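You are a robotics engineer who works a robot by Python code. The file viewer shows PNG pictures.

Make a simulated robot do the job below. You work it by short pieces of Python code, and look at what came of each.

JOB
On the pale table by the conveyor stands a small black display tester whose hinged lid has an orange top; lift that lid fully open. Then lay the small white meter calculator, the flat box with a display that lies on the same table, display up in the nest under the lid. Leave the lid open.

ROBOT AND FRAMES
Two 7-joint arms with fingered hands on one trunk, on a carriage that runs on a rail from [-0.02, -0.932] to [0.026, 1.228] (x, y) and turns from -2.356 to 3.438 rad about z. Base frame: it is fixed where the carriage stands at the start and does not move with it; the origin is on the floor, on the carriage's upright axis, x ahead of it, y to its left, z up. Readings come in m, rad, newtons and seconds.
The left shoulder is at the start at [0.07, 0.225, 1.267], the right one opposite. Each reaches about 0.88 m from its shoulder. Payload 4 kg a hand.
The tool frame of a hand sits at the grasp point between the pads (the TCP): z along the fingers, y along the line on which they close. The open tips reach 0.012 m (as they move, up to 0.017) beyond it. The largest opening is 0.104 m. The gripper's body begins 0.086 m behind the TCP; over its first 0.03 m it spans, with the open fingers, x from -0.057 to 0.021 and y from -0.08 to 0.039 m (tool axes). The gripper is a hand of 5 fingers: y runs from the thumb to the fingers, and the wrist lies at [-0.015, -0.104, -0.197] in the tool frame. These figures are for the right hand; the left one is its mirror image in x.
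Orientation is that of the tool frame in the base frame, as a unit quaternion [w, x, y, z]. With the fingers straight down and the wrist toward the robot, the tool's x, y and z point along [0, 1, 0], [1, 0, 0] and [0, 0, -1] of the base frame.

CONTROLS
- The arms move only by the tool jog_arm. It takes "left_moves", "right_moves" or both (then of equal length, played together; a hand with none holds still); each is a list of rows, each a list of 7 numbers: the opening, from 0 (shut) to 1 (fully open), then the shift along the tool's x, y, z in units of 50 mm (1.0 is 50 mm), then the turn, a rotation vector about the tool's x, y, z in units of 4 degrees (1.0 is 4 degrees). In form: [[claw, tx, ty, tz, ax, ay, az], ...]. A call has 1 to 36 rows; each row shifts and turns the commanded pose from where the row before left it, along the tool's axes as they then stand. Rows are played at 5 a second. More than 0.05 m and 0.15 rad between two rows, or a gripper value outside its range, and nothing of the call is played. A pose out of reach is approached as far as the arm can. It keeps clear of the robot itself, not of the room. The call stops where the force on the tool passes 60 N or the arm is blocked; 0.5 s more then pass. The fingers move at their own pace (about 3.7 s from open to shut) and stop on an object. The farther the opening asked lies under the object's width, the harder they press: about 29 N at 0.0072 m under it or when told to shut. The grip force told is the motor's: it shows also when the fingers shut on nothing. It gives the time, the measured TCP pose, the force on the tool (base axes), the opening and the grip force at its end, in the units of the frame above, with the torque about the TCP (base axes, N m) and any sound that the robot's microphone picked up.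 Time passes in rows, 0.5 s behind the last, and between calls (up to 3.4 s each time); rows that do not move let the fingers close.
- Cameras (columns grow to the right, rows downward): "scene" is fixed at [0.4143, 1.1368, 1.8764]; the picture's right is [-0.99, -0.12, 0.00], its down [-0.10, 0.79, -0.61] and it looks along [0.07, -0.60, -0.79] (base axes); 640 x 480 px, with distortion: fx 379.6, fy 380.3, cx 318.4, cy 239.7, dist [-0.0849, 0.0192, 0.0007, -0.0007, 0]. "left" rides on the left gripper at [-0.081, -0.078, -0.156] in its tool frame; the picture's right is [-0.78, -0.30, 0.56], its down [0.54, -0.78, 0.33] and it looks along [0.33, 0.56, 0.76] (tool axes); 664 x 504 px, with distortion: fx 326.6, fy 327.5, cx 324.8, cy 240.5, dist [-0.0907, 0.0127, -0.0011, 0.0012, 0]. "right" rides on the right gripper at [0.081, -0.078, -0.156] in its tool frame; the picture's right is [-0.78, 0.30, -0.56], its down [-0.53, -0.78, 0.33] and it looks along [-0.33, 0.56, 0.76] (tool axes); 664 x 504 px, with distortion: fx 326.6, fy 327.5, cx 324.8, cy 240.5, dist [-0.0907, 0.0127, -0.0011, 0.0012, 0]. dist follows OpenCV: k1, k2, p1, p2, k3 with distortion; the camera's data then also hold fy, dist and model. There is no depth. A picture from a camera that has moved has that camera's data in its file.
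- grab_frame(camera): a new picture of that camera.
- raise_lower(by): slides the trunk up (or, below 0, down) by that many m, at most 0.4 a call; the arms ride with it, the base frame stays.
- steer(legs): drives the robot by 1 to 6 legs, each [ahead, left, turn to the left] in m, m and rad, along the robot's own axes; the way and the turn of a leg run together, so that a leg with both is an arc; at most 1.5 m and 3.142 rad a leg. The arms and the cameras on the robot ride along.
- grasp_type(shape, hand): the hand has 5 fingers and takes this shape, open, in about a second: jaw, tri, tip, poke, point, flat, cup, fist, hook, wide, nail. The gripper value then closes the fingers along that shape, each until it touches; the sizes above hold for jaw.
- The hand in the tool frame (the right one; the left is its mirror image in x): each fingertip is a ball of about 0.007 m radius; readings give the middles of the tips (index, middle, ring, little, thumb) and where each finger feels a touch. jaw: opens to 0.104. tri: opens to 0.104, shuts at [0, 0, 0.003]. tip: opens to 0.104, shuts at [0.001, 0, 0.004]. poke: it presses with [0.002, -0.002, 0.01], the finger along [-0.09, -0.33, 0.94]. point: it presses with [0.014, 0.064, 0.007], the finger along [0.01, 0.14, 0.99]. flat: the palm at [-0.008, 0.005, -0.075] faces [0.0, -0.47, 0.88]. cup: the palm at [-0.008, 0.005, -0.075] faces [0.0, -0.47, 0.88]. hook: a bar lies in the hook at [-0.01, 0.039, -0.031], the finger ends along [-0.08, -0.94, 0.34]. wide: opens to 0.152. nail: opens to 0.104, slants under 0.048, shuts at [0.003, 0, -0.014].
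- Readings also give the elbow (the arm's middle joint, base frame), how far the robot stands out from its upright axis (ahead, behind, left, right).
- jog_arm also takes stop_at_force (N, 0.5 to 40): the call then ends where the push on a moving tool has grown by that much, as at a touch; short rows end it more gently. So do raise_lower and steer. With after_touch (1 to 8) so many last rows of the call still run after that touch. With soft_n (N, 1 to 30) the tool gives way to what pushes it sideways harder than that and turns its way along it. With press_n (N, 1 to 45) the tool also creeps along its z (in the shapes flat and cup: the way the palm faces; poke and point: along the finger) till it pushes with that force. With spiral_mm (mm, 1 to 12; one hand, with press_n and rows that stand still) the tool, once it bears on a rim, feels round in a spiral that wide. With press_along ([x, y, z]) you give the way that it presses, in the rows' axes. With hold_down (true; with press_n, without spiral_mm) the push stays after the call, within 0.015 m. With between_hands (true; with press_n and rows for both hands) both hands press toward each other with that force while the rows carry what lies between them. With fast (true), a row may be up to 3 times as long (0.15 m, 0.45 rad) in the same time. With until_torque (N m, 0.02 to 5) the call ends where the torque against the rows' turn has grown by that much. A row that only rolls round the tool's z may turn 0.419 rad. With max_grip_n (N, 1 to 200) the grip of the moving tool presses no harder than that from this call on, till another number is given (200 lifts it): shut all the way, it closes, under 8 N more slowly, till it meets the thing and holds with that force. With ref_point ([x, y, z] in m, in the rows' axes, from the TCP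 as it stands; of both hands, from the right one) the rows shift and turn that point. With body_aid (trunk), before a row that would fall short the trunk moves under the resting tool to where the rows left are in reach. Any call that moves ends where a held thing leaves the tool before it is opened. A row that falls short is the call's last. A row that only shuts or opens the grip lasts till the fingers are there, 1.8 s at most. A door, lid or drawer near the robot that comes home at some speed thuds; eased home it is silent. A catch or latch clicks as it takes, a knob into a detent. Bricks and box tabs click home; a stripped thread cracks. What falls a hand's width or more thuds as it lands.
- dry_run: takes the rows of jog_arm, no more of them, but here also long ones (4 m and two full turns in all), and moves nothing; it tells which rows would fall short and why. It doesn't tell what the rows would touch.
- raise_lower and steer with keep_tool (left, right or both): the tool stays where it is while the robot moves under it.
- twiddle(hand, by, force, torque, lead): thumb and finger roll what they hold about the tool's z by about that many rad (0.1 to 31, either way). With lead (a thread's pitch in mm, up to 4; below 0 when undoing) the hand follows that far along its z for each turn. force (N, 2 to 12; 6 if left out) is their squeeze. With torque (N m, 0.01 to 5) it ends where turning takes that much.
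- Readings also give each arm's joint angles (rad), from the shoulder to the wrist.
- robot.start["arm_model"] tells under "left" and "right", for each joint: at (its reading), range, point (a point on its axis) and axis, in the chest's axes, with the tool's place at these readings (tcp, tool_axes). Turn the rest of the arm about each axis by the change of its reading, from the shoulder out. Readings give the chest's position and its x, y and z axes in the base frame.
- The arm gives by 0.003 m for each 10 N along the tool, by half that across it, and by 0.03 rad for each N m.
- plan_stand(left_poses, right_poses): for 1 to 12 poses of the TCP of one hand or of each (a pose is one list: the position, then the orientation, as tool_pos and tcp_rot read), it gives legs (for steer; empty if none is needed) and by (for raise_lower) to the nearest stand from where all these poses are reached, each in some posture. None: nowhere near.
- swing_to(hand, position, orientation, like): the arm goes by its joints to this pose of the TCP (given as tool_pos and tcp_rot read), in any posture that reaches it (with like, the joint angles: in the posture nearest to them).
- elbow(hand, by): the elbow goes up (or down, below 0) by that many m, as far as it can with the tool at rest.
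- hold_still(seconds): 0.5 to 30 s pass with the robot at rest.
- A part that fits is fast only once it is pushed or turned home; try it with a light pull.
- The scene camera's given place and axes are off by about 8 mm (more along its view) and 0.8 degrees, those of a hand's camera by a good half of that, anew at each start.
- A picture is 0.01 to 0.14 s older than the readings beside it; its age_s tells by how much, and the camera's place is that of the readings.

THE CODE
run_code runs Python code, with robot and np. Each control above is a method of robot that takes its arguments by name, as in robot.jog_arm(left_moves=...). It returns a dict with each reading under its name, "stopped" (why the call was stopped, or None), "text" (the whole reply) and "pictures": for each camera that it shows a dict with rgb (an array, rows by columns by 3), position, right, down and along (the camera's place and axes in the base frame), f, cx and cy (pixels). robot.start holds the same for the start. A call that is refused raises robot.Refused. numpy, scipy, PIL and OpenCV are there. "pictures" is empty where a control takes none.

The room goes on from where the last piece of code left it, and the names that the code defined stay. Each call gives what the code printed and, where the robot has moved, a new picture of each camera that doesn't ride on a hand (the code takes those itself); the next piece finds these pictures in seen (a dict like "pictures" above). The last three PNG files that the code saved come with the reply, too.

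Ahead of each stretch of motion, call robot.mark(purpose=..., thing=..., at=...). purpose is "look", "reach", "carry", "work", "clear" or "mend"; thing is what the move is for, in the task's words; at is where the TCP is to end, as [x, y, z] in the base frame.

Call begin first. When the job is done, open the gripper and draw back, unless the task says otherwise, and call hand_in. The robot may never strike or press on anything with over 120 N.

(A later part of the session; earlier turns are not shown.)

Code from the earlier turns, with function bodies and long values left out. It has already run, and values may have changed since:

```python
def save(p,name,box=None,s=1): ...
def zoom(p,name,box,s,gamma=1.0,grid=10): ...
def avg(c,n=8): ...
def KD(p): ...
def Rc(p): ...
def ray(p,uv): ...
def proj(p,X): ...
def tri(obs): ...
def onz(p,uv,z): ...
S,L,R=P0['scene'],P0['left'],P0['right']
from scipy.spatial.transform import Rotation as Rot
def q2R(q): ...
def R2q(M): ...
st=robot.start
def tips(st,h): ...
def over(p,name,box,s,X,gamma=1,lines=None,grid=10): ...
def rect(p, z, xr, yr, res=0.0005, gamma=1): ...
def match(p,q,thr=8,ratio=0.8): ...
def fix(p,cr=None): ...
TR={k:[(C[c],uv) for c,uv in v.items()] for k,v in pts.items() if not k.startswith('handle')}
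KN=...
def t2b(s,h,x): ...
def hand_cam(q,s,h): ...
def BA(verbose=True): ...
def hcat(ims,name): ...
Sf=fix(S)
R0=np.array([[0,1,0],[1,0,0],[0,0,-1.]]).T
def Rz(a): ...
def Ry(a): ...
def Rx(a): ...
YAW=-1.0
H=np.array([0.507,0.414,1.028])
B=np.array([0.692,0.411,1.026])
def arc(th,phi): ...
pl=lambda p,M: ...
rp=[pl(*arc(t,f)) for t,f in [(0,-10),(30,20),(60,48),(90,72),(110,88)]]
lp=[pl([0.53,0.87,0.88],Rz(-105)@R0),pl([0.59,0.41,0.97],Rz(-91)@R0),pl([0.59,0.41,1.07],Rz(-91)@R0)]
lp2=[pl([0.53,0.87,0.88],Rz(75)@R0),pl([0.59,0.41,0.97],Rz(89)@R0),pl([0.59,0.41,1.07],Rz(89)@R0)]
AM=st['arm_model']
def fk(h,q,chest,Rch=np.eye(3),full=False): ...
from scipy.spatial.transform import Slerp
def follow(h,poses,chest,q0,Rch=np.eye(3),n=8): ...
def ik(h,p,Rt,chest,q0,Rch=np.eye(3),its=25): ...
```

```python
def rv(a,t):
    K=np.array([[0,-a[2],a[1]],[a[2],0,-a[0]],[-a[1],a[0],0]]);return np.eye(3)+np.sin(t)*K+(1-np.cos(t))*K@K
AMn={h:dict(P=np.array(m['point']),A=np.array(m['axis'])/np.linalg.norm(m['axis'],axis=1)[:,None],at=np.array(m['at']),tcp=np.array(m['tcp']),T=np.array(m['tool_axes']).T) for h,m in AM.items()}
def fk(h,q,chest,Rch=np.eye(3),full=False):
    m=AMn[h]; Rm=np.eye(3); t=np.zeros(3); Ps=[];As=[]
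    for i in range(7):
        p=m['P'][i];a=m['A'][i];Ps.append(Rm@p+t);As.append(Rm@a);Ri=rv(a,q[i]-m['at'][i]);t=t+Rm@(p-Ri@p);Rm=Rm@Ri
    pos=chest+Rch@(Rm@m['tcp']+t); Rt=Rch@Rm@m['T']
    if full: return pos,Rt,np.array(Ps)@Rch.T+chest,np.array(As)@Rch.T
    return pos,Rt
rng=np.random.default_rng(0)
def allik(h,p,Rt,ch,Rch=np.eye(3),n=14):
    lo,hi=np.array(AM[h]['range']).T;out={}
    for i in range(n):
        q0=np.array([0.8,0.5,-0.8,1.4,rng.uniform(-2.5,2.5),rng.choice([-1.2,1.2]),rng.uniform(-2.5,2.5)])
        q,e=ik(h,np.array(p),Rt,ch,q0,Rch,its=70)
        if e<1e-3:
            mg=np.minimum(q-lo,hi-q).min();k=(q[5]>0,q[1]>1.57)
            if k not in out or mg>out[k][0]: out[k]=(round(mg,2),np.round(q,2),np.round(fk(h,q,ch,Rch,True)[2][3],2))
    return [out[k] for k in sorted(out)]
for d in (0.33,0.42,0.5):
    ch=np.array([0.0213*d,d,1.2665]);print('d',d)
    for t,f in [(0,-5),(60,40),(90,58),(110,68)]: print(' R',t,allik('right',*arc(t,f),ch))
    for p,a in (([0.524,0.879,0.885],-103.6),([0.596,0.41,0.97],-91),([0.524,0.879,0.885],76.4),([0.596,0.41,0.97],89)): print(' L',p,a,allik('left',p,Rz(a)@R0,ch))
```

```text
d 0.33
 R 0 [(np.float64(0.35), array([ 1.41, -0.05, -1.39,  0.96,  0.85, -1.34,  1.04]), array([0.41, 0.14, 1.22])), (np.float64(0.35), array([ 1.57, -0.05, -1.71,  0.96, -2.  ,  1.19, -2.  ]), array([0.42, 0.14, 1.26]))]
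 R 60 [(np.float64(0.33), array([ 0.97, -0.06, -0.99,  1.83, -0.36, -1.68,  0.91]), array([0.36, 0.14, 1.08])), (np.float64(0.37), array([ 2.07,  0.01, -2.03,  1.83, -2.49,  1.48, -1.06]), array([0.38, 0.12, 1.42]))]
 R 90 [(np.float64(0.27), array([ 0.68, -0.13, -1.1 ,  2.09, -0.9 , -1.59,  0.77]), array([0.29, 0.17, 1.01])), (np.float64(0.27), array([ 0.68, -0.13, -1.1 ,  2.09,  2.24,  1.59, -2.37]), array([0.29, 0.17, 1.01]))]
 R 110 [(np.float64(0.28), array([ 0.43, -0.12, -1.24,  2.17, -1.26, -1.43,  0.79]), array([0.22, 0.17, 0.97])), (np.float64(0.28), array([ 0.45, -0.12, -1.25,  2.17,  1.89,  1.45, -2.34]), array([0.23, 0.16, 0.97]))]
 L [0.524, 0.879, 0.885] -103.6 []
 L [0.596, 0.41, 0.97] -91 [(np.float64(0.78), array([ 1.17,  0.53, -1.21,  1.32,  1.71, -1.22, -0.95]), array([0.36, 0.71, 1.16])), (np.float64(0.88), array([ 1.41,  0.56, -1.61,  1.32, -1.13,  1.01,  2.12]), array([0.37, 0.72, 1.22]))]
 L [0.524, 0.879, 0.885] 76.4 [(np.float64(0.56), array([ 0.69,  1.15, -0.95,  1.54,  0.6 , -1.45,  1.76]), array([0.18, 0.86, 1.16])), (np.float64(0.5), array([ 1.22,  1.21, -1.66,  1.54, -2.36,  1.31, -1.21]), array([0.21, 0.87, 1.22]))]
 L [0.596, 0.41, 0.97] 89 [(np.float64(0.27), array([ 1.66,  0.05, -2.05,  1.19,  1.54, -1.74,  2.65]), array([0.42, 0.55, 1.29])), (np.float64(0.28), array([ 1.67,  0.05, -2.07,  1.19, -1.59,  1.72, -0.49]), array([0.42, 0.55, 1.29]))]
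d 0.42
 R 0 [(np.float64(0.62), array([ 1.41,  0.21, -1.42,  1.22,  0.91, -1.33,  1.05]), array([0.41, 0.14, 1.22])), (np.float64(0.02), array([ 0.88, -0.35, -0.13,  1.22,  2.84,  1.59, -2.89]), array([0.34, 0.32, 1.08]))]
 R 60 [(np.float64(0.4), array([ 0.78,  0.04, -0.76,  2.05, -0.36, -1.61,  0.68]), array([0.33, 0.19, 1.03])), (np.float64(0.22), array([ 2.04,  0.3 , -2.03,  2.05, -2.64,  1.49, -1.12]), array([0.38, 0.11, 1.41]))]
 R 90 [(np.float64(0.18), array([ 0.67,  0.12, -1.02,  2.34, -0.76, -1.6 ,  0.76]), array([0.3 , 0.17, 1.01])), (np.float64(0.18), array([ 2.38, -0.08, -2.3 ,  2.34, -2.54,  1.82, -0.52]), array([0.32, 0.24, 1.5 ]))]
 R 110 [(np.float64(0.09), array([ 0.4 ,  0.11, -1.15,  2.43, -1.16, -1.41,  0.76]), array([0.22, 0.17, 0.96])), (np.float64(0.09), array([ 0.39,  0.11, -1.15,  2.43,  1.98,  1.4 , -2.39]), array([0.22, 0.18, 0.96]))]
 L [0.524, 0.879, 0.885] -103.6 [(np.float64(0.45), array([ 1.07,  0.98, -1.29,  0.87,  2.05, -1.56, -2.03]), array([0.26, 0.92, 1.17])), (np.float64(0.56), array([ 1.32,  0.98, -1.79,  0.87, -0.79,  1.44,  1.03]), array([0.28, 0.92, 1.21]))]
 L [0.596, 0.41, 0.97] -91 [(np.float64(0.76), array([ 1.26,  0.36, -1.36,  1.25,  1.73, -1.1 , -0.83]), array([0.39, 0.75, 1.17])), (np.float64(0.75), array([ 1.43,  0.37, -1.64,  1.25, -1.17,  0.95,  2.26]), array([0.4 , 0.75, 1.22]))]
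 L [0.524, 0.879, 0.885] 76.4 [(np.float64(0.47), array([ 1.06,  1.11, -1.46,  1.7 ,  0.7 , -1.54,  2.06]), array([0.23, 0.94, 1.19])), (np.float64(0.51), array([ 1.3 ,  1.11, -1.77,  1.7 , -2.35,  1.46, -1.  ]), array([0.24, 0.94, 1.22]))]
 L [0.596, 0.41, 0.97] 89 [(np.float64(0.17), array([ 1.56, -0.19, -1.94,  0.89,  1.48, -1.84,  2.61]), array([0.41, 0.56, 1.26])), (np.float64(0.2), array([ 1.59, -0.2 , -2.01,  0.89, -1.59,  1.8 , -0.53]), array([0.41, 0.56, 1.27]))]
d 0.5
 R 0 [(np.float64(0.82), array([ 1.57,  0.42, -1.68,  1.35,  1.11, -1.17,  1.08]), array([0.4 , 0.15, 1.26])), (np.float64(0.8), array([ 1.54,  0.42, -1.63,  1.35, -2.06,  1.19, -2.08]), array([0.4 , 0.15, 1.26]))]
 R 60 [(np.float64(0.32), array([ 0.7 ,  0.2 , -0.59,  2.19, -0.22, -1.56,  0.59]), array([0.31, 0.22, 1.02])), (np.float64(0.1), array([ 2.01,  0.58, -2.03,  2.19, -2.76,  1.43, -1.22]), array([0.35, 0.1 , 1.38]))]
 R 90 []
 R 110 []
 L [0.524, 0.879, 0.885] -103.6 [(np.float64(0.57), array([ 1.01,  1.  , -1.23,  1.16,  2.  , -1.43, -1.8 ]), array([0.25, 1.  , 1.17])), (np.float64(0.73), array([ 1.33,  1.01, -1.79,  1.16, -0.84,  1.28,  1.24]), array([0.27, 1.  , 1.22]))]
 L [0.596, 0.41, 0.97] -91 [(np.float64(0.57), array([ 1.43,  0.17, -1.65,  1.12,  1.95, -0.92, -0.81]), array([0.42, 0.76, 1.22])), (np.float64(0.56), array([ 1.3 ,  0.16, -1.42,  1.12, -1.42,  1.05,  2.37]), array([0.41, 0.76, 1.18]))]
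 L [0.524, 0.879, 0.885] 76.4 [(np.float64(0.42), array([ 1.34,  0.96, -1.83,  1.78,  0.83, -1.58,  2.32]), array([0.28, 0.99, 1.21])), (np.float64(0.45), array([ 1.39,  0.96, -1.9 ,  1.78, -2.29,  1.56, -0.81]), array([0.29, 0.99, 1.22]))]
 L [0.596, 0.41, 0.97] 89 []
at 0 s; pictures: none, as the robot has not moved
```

```python
def pose(s,h): return np.array(s[h+'_tool_pos'],float),q2R(s[h+'_tcp_rot'])
def rows_from(p0,Ra,poses,claws):
    rows=[]
    for (p,Rb),c in zip(poses,claws):
        rows.append([float(c)]+[float(x) for x in Ra.T@(np.array(p)-p0)/0.05]+[float(x) for x in np.degrees(Rot.from_matrix(Ra.T@Rb).as_rotvec())/4]); p0,Ra=np.array(p),Rb
    return rows
def ease(n):
    t=np.linspace(0,1,n+1)[1:]; return 0.3*t+0.7*(0.5-0.5*np.cos(np.pi*t))
def bez(ps,s):
    ps=[np.array(p,float) for p in ps]
    while len(ps)>1: ps=[a+(b-a)*s for a,b in zip(ps,ps[1:])]
    return ps[0]
def path(ps,Ra,Rb,n):
    sl=Slerp([0,1],Rot.from_matrix([Ra,Rb])); return [(bez(ps,s),sl(min(s,1)).as_matrix()) for s in ease(n)]
H=np.array([0.507,0.407,1.028]); B=np.array([0.692,0.404,1.026])
p0,Ra=pose(st,'left')
pg,Rg=arc(0,-5)
pre=pg-Rg[:,2]*0.06
ps=path([p0,[0.66,0.42,1.28],pre],Ra,Rg,14)+[(pg,Rg)]+[arc(t,-5+t*0.85) for t in range(10,121,10)]
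r=robot.dry_run(left_moves=rows_from(p0,Ra,ps,[0.25]*len(ps)));print(r['text'])
```

```text
every row is in reach
left fingertips at the last pose, as now bent (base frame): [[0.412, 0.402, 1.246], [0.413, 0.419, 1.247], [0.409, 0.436, 1.248], [0.391, 0.452, 1.243], [0.425, 0.408, 1.13]]
at 0 s; pictures: scene
```

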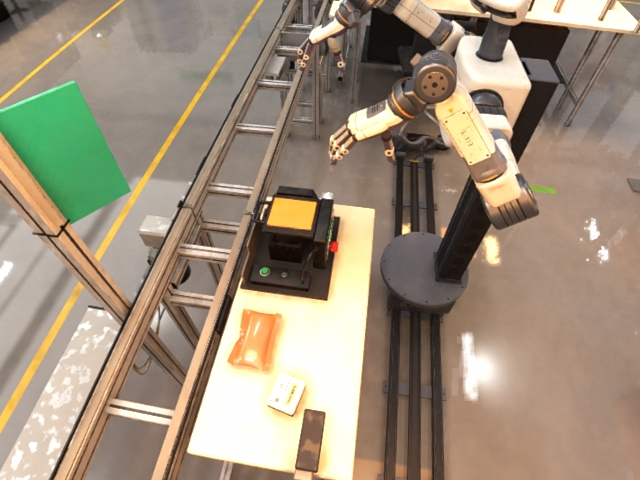

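```python
def snap(c,s,n=5):
    p=avg(c,n);p['cam']=c;p['st']=s;return p
robot.mark(purpose='reach',thing='handle of the tester lid',at=[float(x) for x in pg])
ps=path([p0,[0.66,0.42,1.28],pre],Ra,Rg,14)
r=robot.jog_arm(left_moves=rows_from(p0,Ra,ps,[0.25]*len(ps)));print(r['text']);s1=r
L1=snap('left',r);S1=snap('scene',r);R1=snap('right',r)
hl=[[[0.655,0.4475,1.028],[0.692,0.4455,1.028],[0.691,0.3705,1.028],[0.654,0.3685,1.028]]]
over(fix(L1),'l.png',(180,130,564,504),3,tips(r,'left'),0.6,hl,20)
over(fix(S1),'s.png',(210,120,350,280),7,tips(r,'left'),0.6,hl)
over(fix(R1),'r.png',(0,0,200,240),4,tips(r,'left'),0.6,hl)
```

```text
time: 3.4
left_tool_pos: [0.6964, 0.4048, 1.0842]
left_tcp_rot: [-0.032, 0.713, 0.7, -0.029]
left_contact_force: [0.2, 0.3, 0.2]
left_torque: [-0.02, 0.0, 0.03]
left_gripper_width: 0.0237
left_gripper_force: 0.0
left_shape: jaw
left_fingertips: [[-0.0062, 0.0198, 0.004], [0.0103, 0.0201, 0.0044], [0.0267, 0.0201, -0.0001], [0.0426, 0.0229, -0.0119], [0.0005, -0.0217, 0.0033]]
left_joint angles: [-1.117, 2.351, 0.785, 1.157, 1.929, -0.763, 0.223]
left_elbow: [0.3034, 0.4575, 1.3596]
right_tool_pos: [0.5362, 0.1037, 1.3282]
right_tcp_rot: [0.0, 0.707, 0.707, 0.0]
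right_contact_force: [0.0, 0.0, 0.0]
right_torque: [0.04, 0.01, -0.04]
right_gripper_width: 0.1039
right_gripper_force: 0.2
right_shape: jaw
right_fingertips: [[0.0059, 0.0586, 0.0037], [-0.0115, 0.0594, 0.0041], [-0.0281, 0.0591, 0.0003], [-0.0427, 0.0565, -0.0192], [0.0, -0.0588, 0.0024]]
right_joint angles: [2.08, 0.017, -1.412, 1.325, -1.742, 1.688, -1.854]
right_elbow: [0.3648, -0.2079, 1.434]
left joints allow a turn about the tool's z of: [0.524, -0.873]
trunk travel left (down, up): [-0.762, 0.178]
robot x, y, heading: [-0.0007, 0.0014, -0.001]
stands out: [0.757, 0.228, 1.45, 1.155]
chest position: [-0.0004, 0.0005, 1.266]
chest axes: [[1.0, 0.0, 0.0], [0.0, 1.0, 0.0], [0.0, 0.0, 1.0]]
at 3 s; pictures: scene, l.png, s.png, r.png
```

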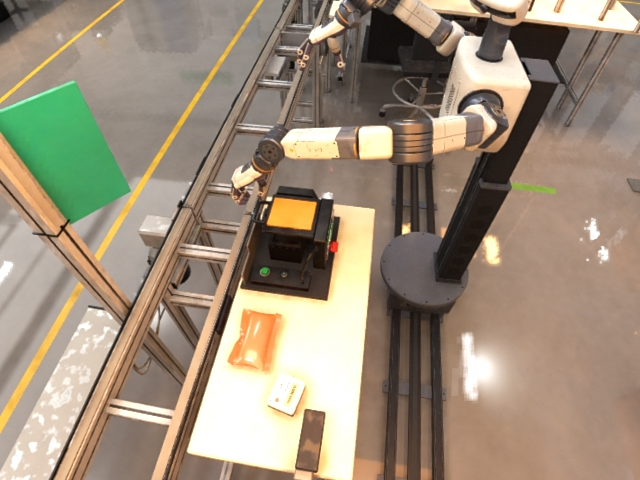

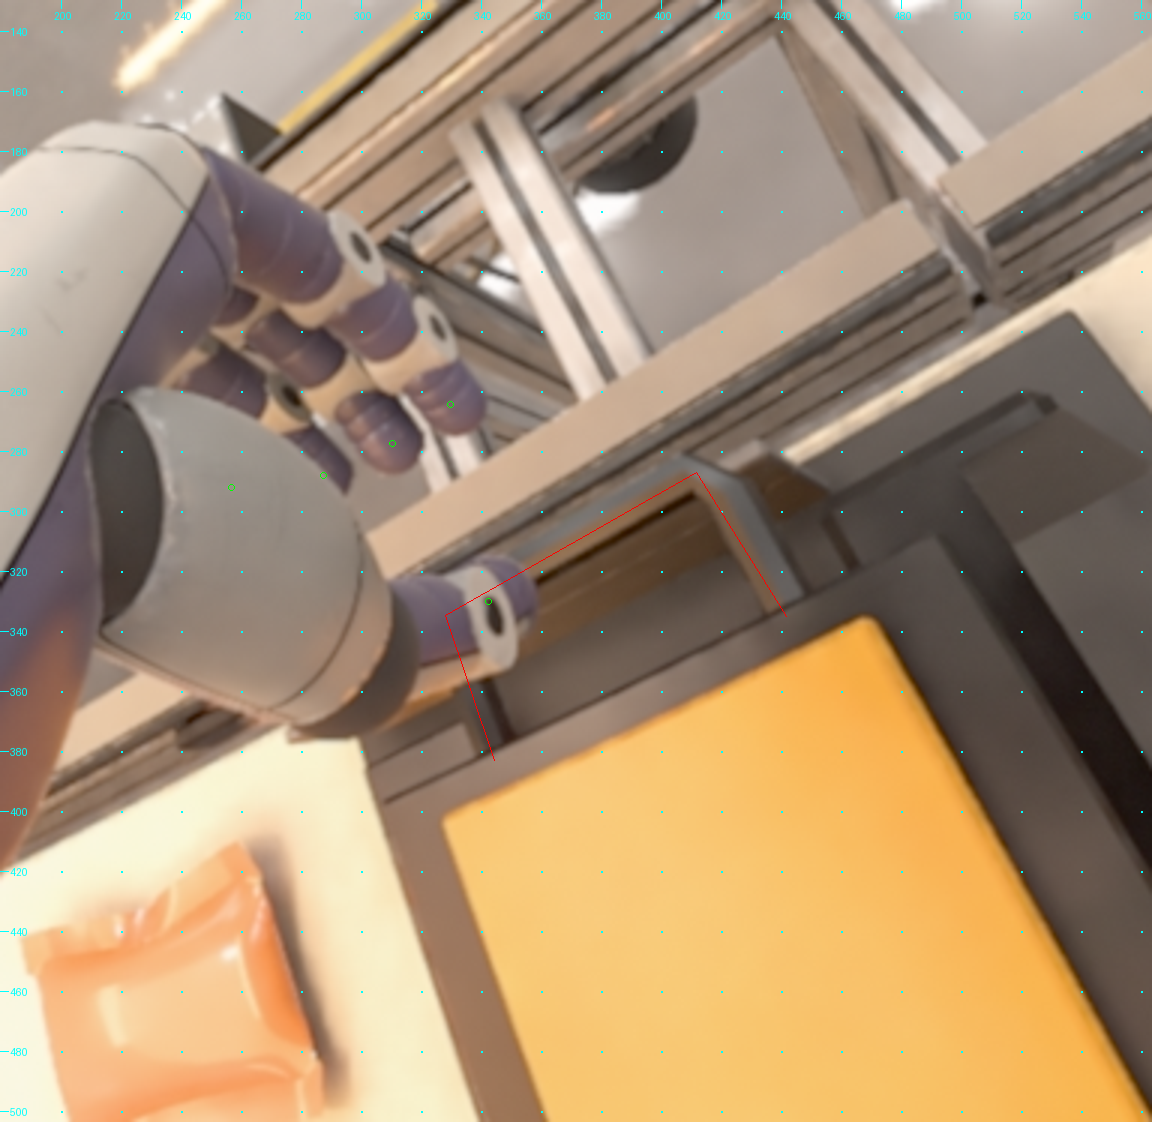

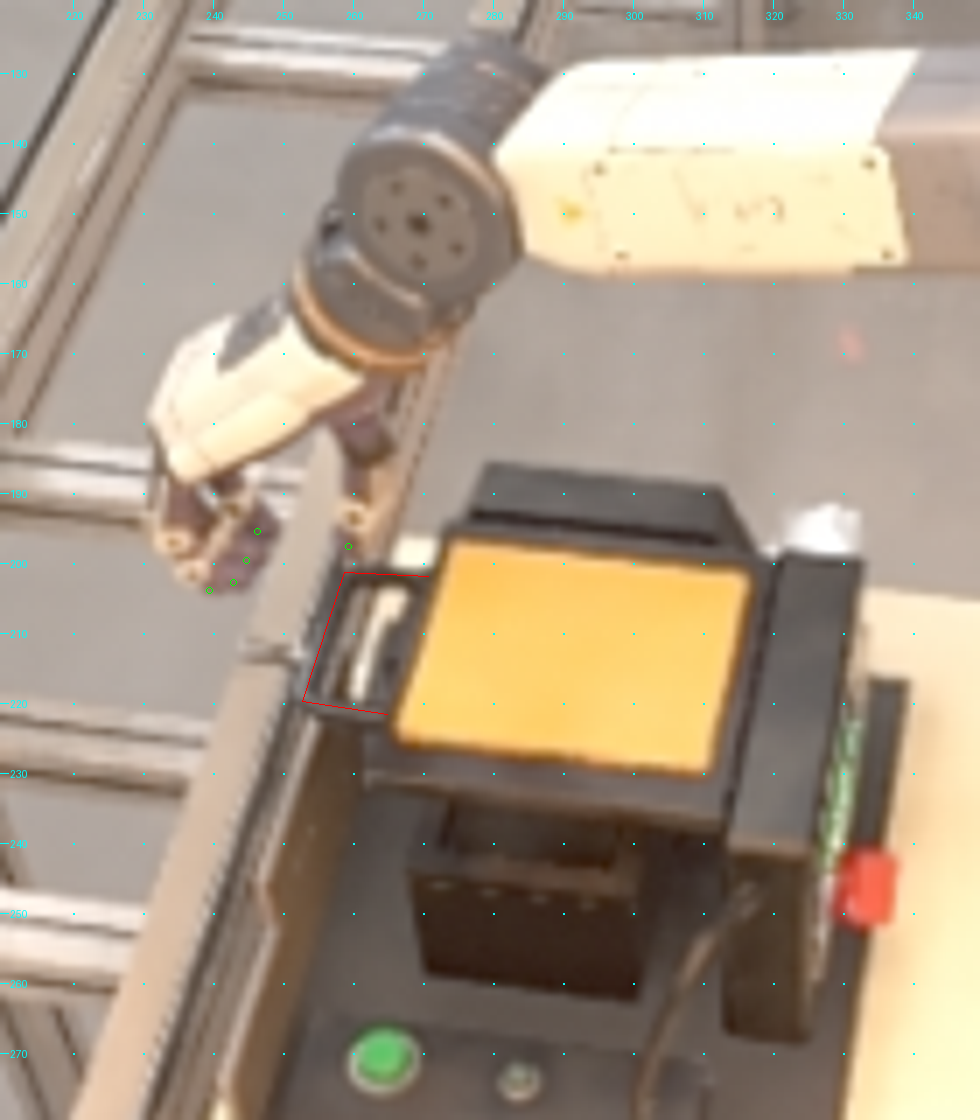

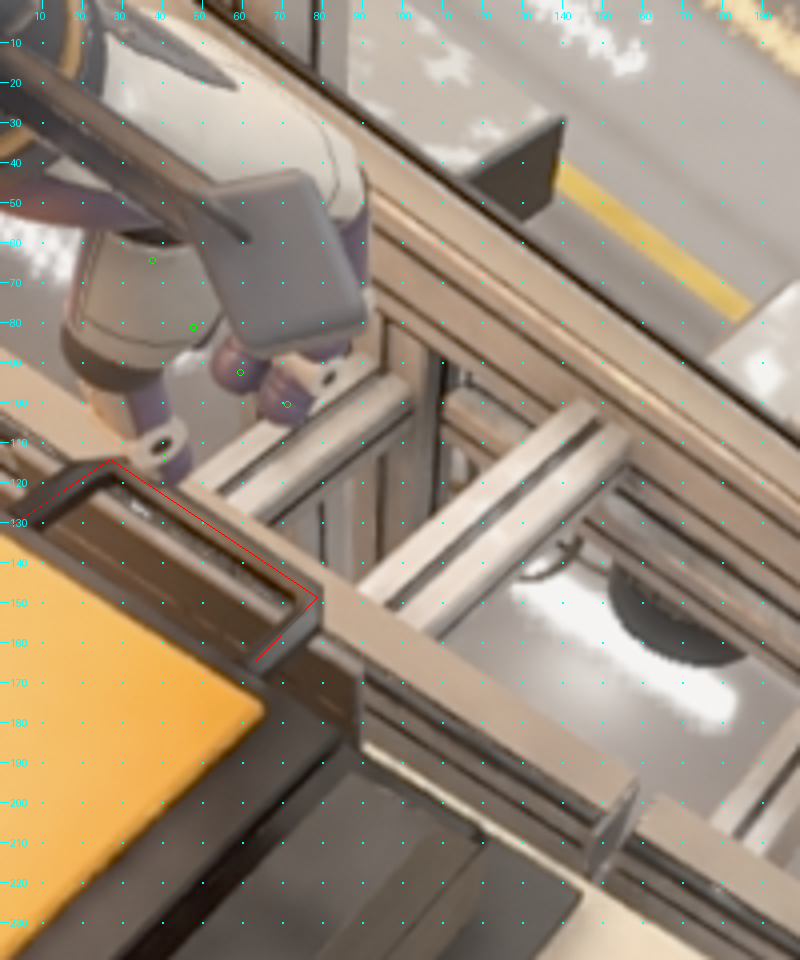

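```python
TR['or_far_right'].append((L1,(470,334)))
TR['or_far_left'].append((L1,(326.5,403.5)))
TR['lid_far_right'].append((L1,(492,307)))
TR['lid_far_left'].append((L1,(308,397.5)))
TR['base_far_right']=[(L1,(537,232.5)),(R,(145,223))]
TR['rail_cut']=[(L1,(482.5,195.5)),(R,(158.5,193))]
TR['rail_cut2']=[(L1,(492.5,189)),(R,(164,197.5))]
T1=tips(s1,'left')
KN+=[(L1,T1[1],(309.5,276.5),2),(L1,T1[0],(331,264),2),(R1,T1[1],(58.5,91),1),(R1,T1[0],(70.5,99.5),1)]
BA()
ims=[rect(fix(p),1.024,(0.63,0.73),(0.35,0.47),0.0003,0.55) for p in (S,L,R,L1)]
hcat(ims,'t.png')
save(L1,'l.png',None,2)
```

```text
{'scene': array([ 0.0026, -0.0001, -0.0004, -0.0011,  0.    , -0.0087]), 'left': array([-0.0029,  0.0043, -0.0039, -0.0049,  0.0032,  0.004 ]), 'right': array([-0.0019, -0.0018,  0.0045,  0.0024,  0.0067,  0.004 ])} [ 0.0102 -0.0561 -0.0194  0.0175  0.0414 -0.0375  0.0156  0.0497 -0.0142] 36.06729898168035 201
or_far_right [0.6459 0.3521 1.0359] [[0.5, 0.3], [0.0, -0.3], [0.6, -1.0], [0.4, -0.2]]
or_far_left [0.6479 0.4637 1.0347] [[-0.1, -0.3], [0.1, 0.8], [-0.3, -0.9]]
or_near_left [0.5161 0.4662 1.0362] [[0.1, 0.0], [-0.0, -0.1]]
or_near_right [0.5129 0.3568 1.0388] [[0.1, 0.1], [-0.1, -0.3]]
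green [0.6478 0.5421 0.9155] [[-0.0, -0.0], [0.0, 0.0]]
smallbtn [0.5889 0.5434 0.9085] [[0.0, 0.0], [-0.0, -0.1]]
base_near_left [0.452  0.5949 0.8744] [[0.1, 0.0], [-0.1, -0.2]]
base_near_right [0.4454 0.2671 0.8754] [[-0.1, 0.0], [0.0, -0.2], [-0.3, 0.4]]
table_far_right [0.7236 0.1903 0.8619] [[0.2, -0.0], [-0.7, 0.2], [0.5, 0.2]]
tower_near_left [0.4707 0.4928 1.0285] [[-0.1, -0.0], [0.0, 0.1]]
tower_far_left [0.5052 0.4922 1.0267] [[-0.2, -0.1], [0.1, 0.4]]
tower_near_right [0.4671 0.3302 1.0274] [[0.0, 0.0], [-0.0, -0.0]]
tower_far_right [0.5032 0.3283 1.0242] [[0.2, 0.2], [-0.2, -0.6]]
lid_far_right [0.6544 0.3338 1.0273] [[-0.3, 0.0], [0.4, -0.5], [-0.8, 0.4], [-0.4, 0.1]]
lid_near_left [0.5083 0.4836 1.0304] [[0.1, 0.1], [-0.1, -0.3]]
lid_far_left [0.6571 0.4815 1.0285] [[-0.1, -0.0], [-0.0, -0.0], [0.2, 0.4]]
table_near_right [0.3239 0.1991 0.859 ] [[-0.1, 0.0], [-0.2, 0.3]]
base_far_right [0.713  0.2614 0.8775] [[0.0, 0.5], [0.3, -0.1]]
rail_cut [0.7875 0.2781 0.8598] [[-0.0, -0.1], [-0.0, 0.0]]
rail_cut2 [0.7875 0.265  0.8578] [[0.1, 0.5], [0.3, -0.2]]
at 3 s; pictures: t.png, l.png
```

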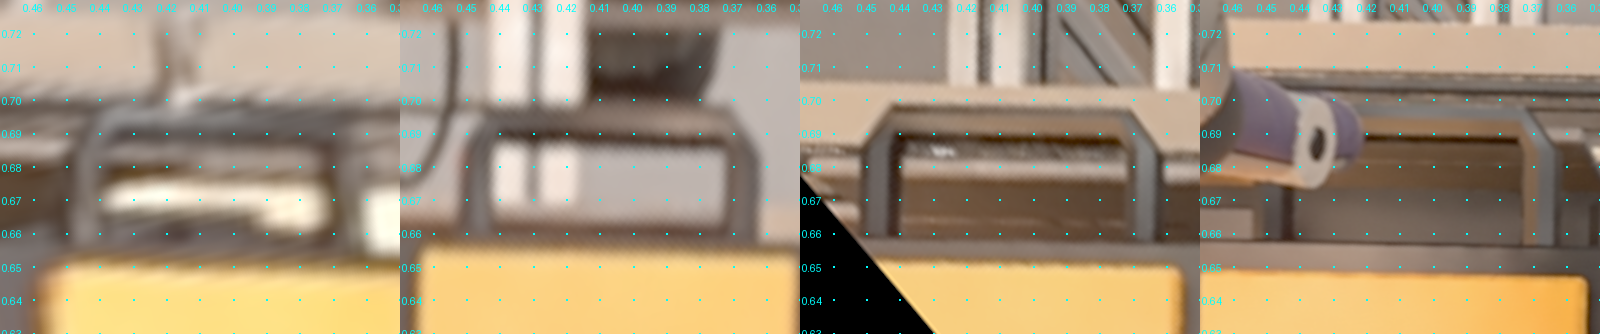

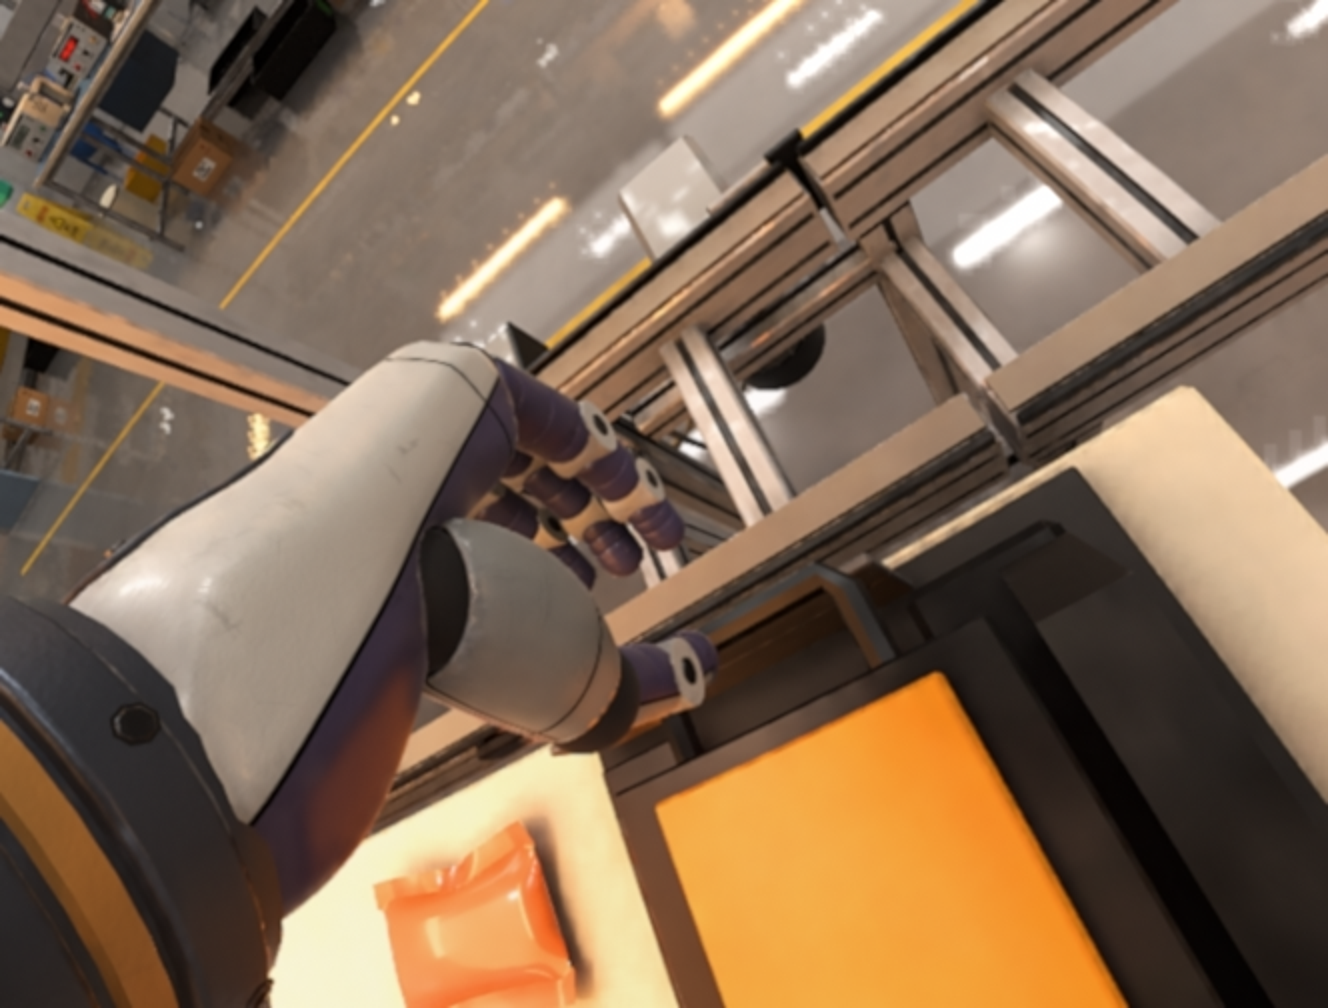

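```python
print('plate top',tri([(fix(S),(246.5,245)),(fix(L),(392,195.5))]))
H=np.array([0.507,0.406,1.024]); B=np.array([0.6935,0.403,1.0235])
p0,Ra=pose(s1,'left'); pg,Rg=arc(0,-3); pg=pg+Rg[:,2]*0.001
ps=path([p0,pg],Ra,Rg,5)
d=robot.dry_run(left_moves=rows_from(p0,Ra,ps+[arc(t,-3+t*0.85) for t in range(10,121,10)],[0.24]*17));print(d['text'])
if d['text'].startswith('every row'):
    r=robot.jog_arm(left_moves=rows_from(p0,Ra,ps,[0.25]*5),stop_at_force=8);print(r['stopped'],r['left_tool_pos'],r['left_contact_force'])
    if not r['stopped']:
        r=robot.jog_arm(left_moves=[[0,0,0,0,0,0,0]]*2,max_grip_n=18)
    print(r['text']);s2=r
    L2=snap('left',r);R2=snap('right',r)
    over(fix(L2),'l.png',(220,170,520,420),4,tips(r,'left'),0.6,None,20)
    over(fix(R2),'r.png',(0,40,140,200),6,tips(r,'left'),0.6,None)
```

```text
plate top (array([0.7041, 0.4988, 0.9721]), [[0.3, 0.3], [-0.1, -0.6]])
every row is in reach
left fingertips at the last pose, as now bent (base frame): [[0.416, 0.401, 1.207], [0.416, 0.418, 1.207], [0.412, 0.434, 1.207], [0.4, 0.449, 1.208], [0.421, 0.407, 1.167]]
None [0.6941, 0.4016, 1.0219] [-0.2, -0.5, 0.4]
time: 8.4
left_tool_pos: [0.6949, 0.4022, 1.0214]
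left_tcp_rot: [-0.019, 0.714, 0.7, -0.018]
left_contact_force: [0.3, 0.0, -0.1]
left_mean force: [0.28, -0.19, -0.01]
left_torque: [0.0, -0.02, -0.09]
left_gripper_width: 0.0045
left_gripper_force: 18.1
left_shape: jaw
left_fingertips: [[-0.0049, 0.0096, 0.0039], [0.0116, 0.0097, 0.0038], [0.0277, 0.011, 0.0013], [0.0434, 0.0072, -0.0114], [0.0009, -0.0111, 0.0031]]
left_touch: [[-0.0055, 0.0046, 0.002], [0.0117, 0.0049, 0.0015], [0.028, 0.006, -0.0002], -, [0.0009, -0.0058, 0.0017]]
left_joint angles: [-1.171, 2.368, 0.66, 1.203, 1.939, -0.552, 0.271]
left_elbow: [0.3089, 0.4551, 1.352]
right_tool_pos: [0.5366, 0.1038, 1.328]
right_tcp_rot: [0.0, 0.707, 0.707, 0.0]
right_contact_force: [0.2, 1.1, 0.1]
right_mean force: [0.12, 0.27, 0.04]
right_torque: [-0.03, -0.03, 0.0]
right_gripper_width: 0.1039
right_gripper_force: 0.1
right_shape: jaw
right_fingertips: [[0.0059, 0.0586, 0.0037], [-0.0115, 0.0594, 0.0041], [-0.0281, 0.0591, 0.0003], [-0.0427, 0.0565, -0.0192], [0.0, -0.0588, 0.0024]]
right_joint angles: [2.079, 0.017, -1.414, 1.328, -1.744, 1.686, -1.852]
right_elbow: [0.3653, -0.2104, 1.4357]
left joints allow a turn about the tool's z of: [0.0, -0.698]
trunk travel left (down, up): [-0.762, 0.178]
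robot x, y, heading: [-0.0007, 0.0014, -0.001]
stands out: [0.747, 0.228, 1.45, 1.155]
chest position: [0.0003, 0.0009, 1.2673]
chest axes: [[1.0, 0.0, -0.0003], [0.0, 1.0, -0.0001], [0.0003, 0.0001, 1.0]]
at 8 s; pictures: scene, l.png, r.png
```

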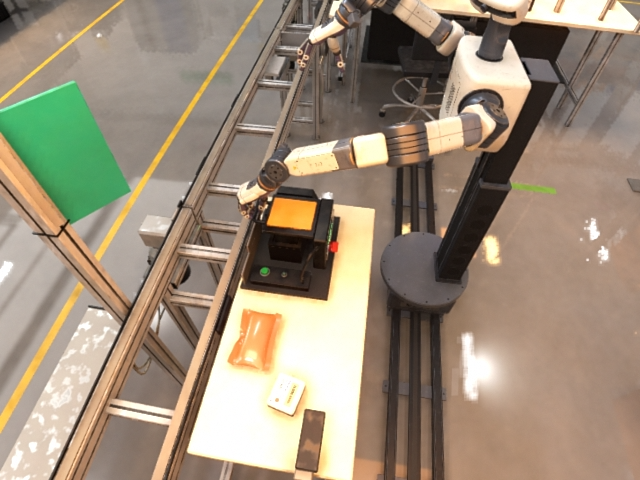

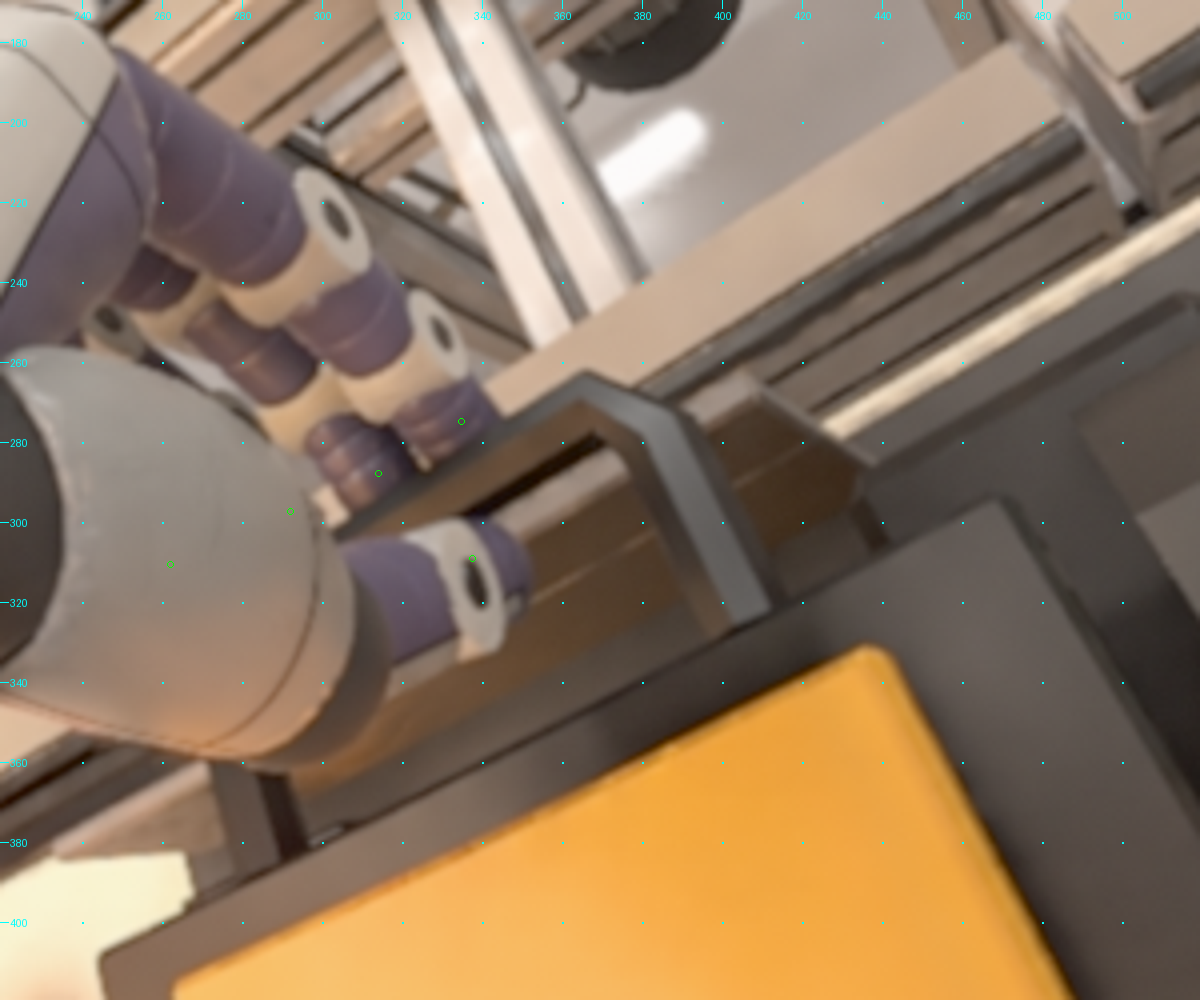

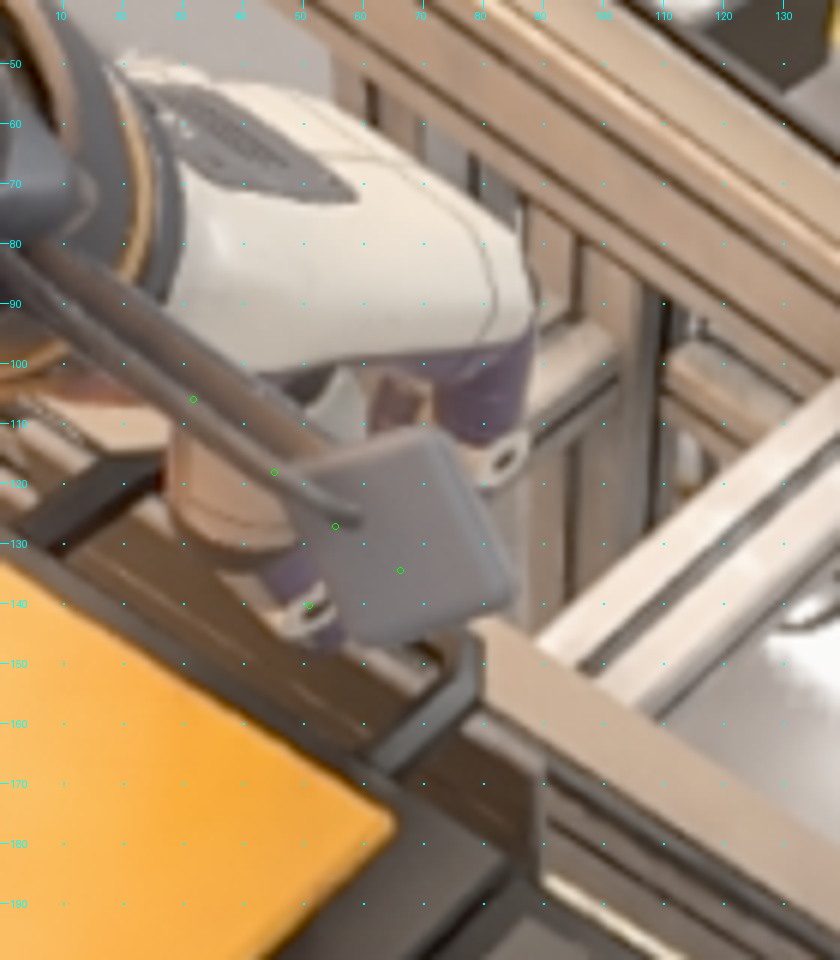

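```python
H=np.array([0.507,0.4055,1.025]); B=np.array(s2['left_tool_pos'])
phi=lambda t:-3+0.88*t
robot.mark(purpose='work',thing='tester lid with the orange top',at=[float(x) for x in arc(105,0)[0]])
p0,Ra=pose(s2,'left')
ps=[arc(t,phi(t)) for t in (2,5,10,15,20,25,30,35)]
r=robot.jog_arm(left_moves=rows_from(p0,Ra,ps,[0]*len(ps)),stop_at_force=14);s3=r
def show(r,h='left'):
    print('stopped',r['stopped'])
    print('\n'.join(l for l in r['text'].split('\n') if not l.startswith(('right' if h=='left' else 'left','chest axes','stands','trunk'))))
show(r)
L3=snap('left',r);S3=snap('scene',r);R3=snap('right',r)
zoom(S3,'s.png',(220,110,370,300),6,0.5)
zoom(L3,'l.png',(220,170,620,504),3,0.6,20)
zoom(R3,'r.png',(0,0,200,340),3,0.6,20)
```

```text
stopped None
time: 13.5
left_tool_pos: [0.6638, 0.4019, 1.1322]
left_tcp_rot: [0.172, 0.694, 0.679, 0.169]
left_contact_force: [5.5, 1.8, -1.0]
left_torque: [0.09, -0.07, -0.09]
left_gripper_width: 0.0039
left_gripper_force: 17.3
left_shape: jaw
left_fingertips: [[-0.0055, 0.0093, 0.0045], [0.0116, 0.0097, 0.0038], [0.0279, 0.0114, 0.0004], [0.0434, 0.0072, -0.0114], [0.0007, -0.0098, 0.0032]]
left_touch: [[-0.0049, 0.0064, 0.0023], [0.0114, 0.0059, 0.0021], [0.0276, 0.0057, 0.0006], -, [-0.0002, -0.0044, 0.0019]]
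left_joint angles: [-0.867, 1.979, 0.646, 1.754, 0.63, -0.407, 1.309]
left_elbow: [0.1933, 0.5349, 1.3468]
left joints allow a turn about the tool's z of: [6.283, -2.618]
robot x, y, heading: [-0.0007, 0.0014, -0.001]
chest position: [0.0022, 0.0002, 1.2659]
at 14 s; pictures: scene, s.png, l.png, r.png
```

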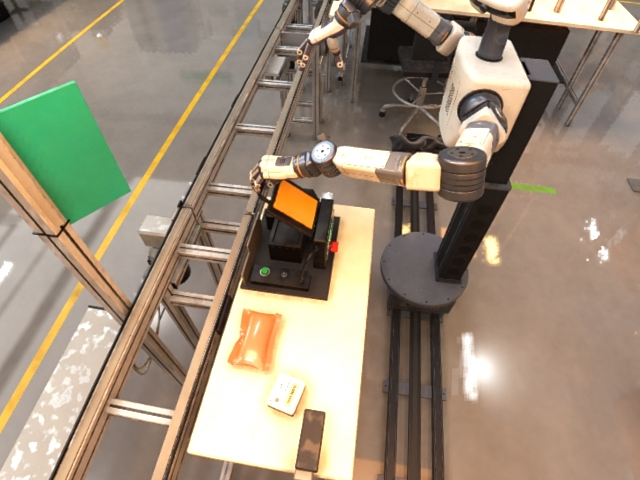

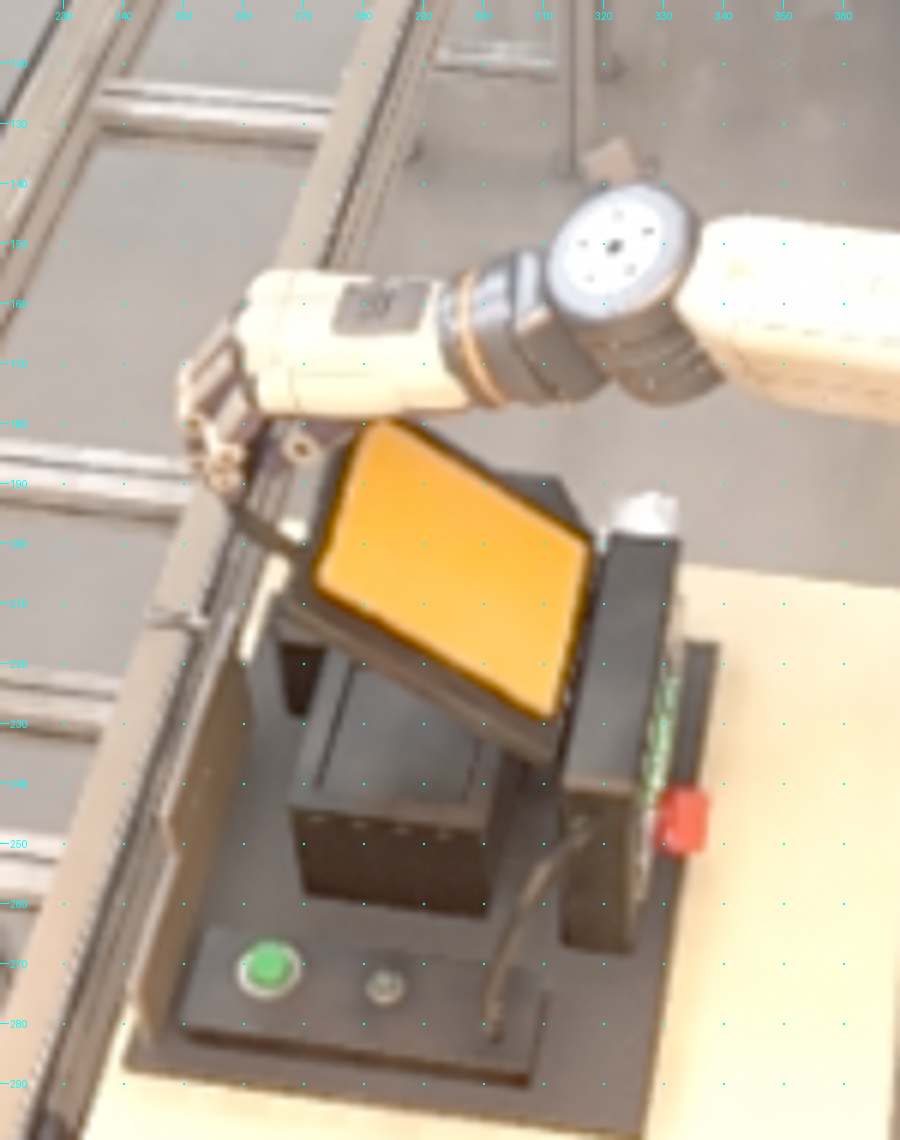

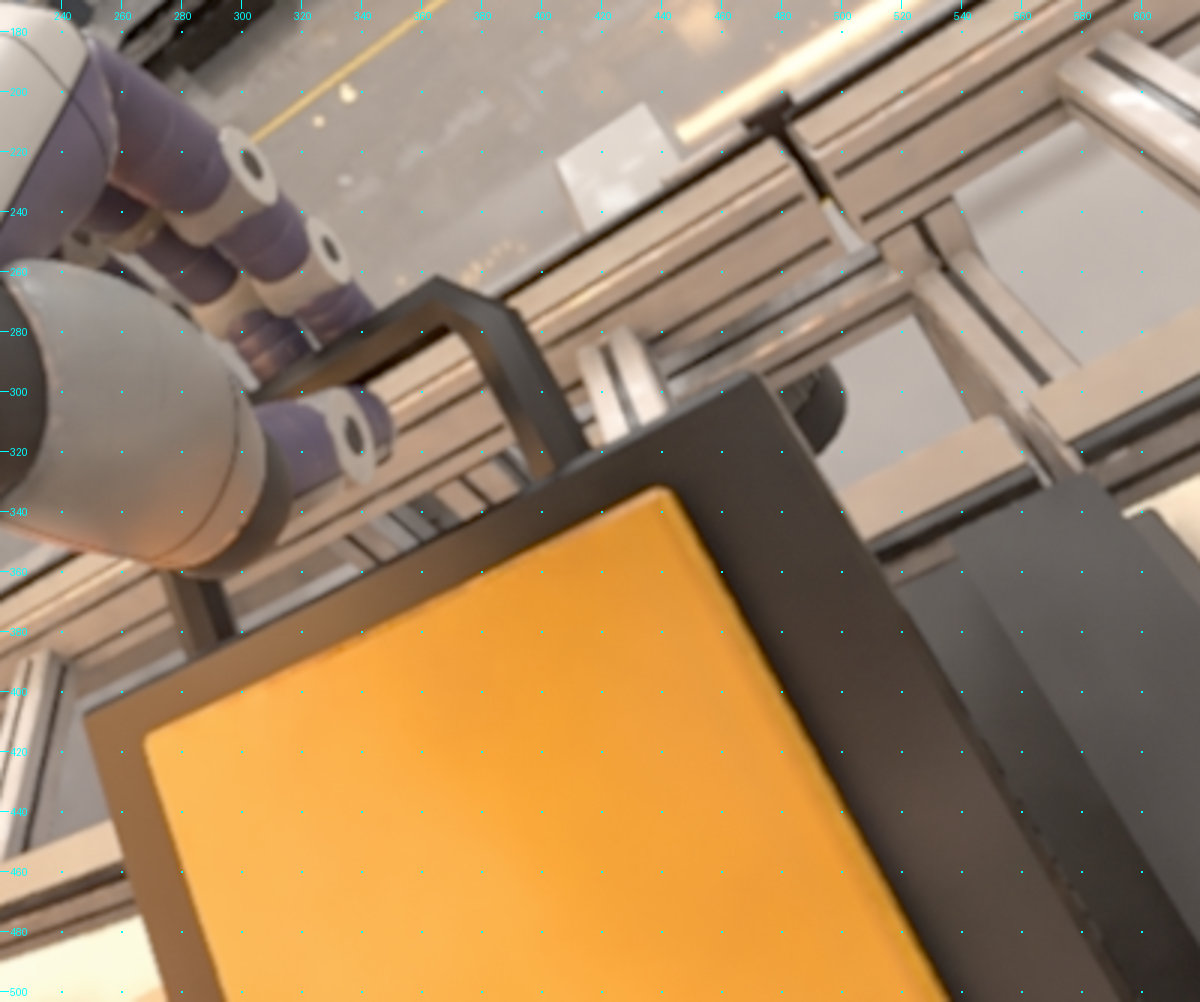

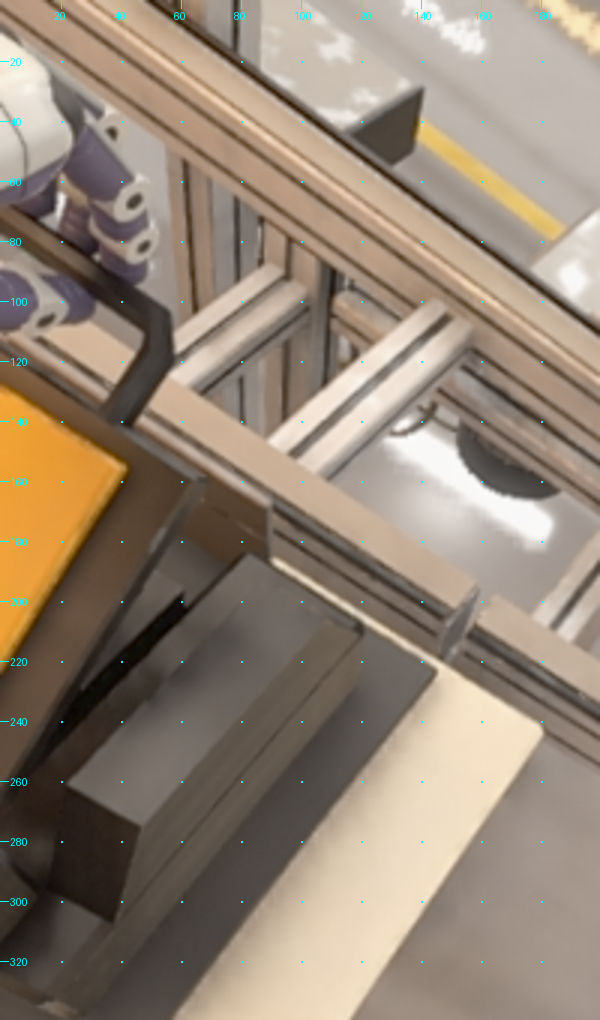

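```python
H=np.array([0.5075,0.4055,1.029]); YAW=-1.3
p0,Ra=pose(s3,'left')
ps=[arc(t,phi(t)) for t in (39,44,50,56,62,68,73,77,80,82,84)]
r=robot.jog_arm(left_moves=rows_from(p0,Ra,ps,[0]*len(ps)),stop_at_force=9);s4=r
show(r);print(ps[-1][0])
L4=snap('left',r);S4=snap('scene',r);R4=snap('right',r)
zoom(S4,'s.png',(220,110,420,300),5,0.5)
zoom(L4,'l.png',(220,170,620,504),2,0.6,20)
zoom(R4,'r.png',(0,100,160,340),5,0.5,10)
```

```text
stopped None
time: 20.3
left_tool_pos: [0.5368, 0.4042, 1.2153]
left_tcp_rot: [0.415, 0.581, 0.571, 0.406]
left_contact_force: [3.6, 1.1, -1.7]
left_torque: [0.1, -0.07, 0.03]
left_gripper_width: 0.0043
left_gripper_force: 18.5
left_shape: jaw
left_fingertips: [[-0.0042, 0.009, 0.0041], [0.0107, 0.0093, 0.0042], [0.0266, 0.01, -0.0003], [0.0434, 0.0072, -0.0114], [0.0018, -0.011, 0.0031]]
left_touch: [[-0.0052, 0.0044, 0.0018], [0.0107, 0.0045, 0.0007], [0.0273, 0.0061, -0.0005], -, [0.0009, -0.0059, 0.0008]]
left_joint angles: [-0.744, 1.269, 0.585, 2.234, -0.922, -0.552, 2.136]
left_elbow: [0.0217, 0.5516, 1.1879]
left joints allow a turn about the tool's z of: [0.349, -1.396]
robot x, y, heading: [-0.0007, 0.0014, -0.001]
chest position: [0.0018, -0.0003, 1.2666]
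[0.5347 0.4058 1.2146]
at 20 s; pictures: scene, s.png, l.png, r.png
```

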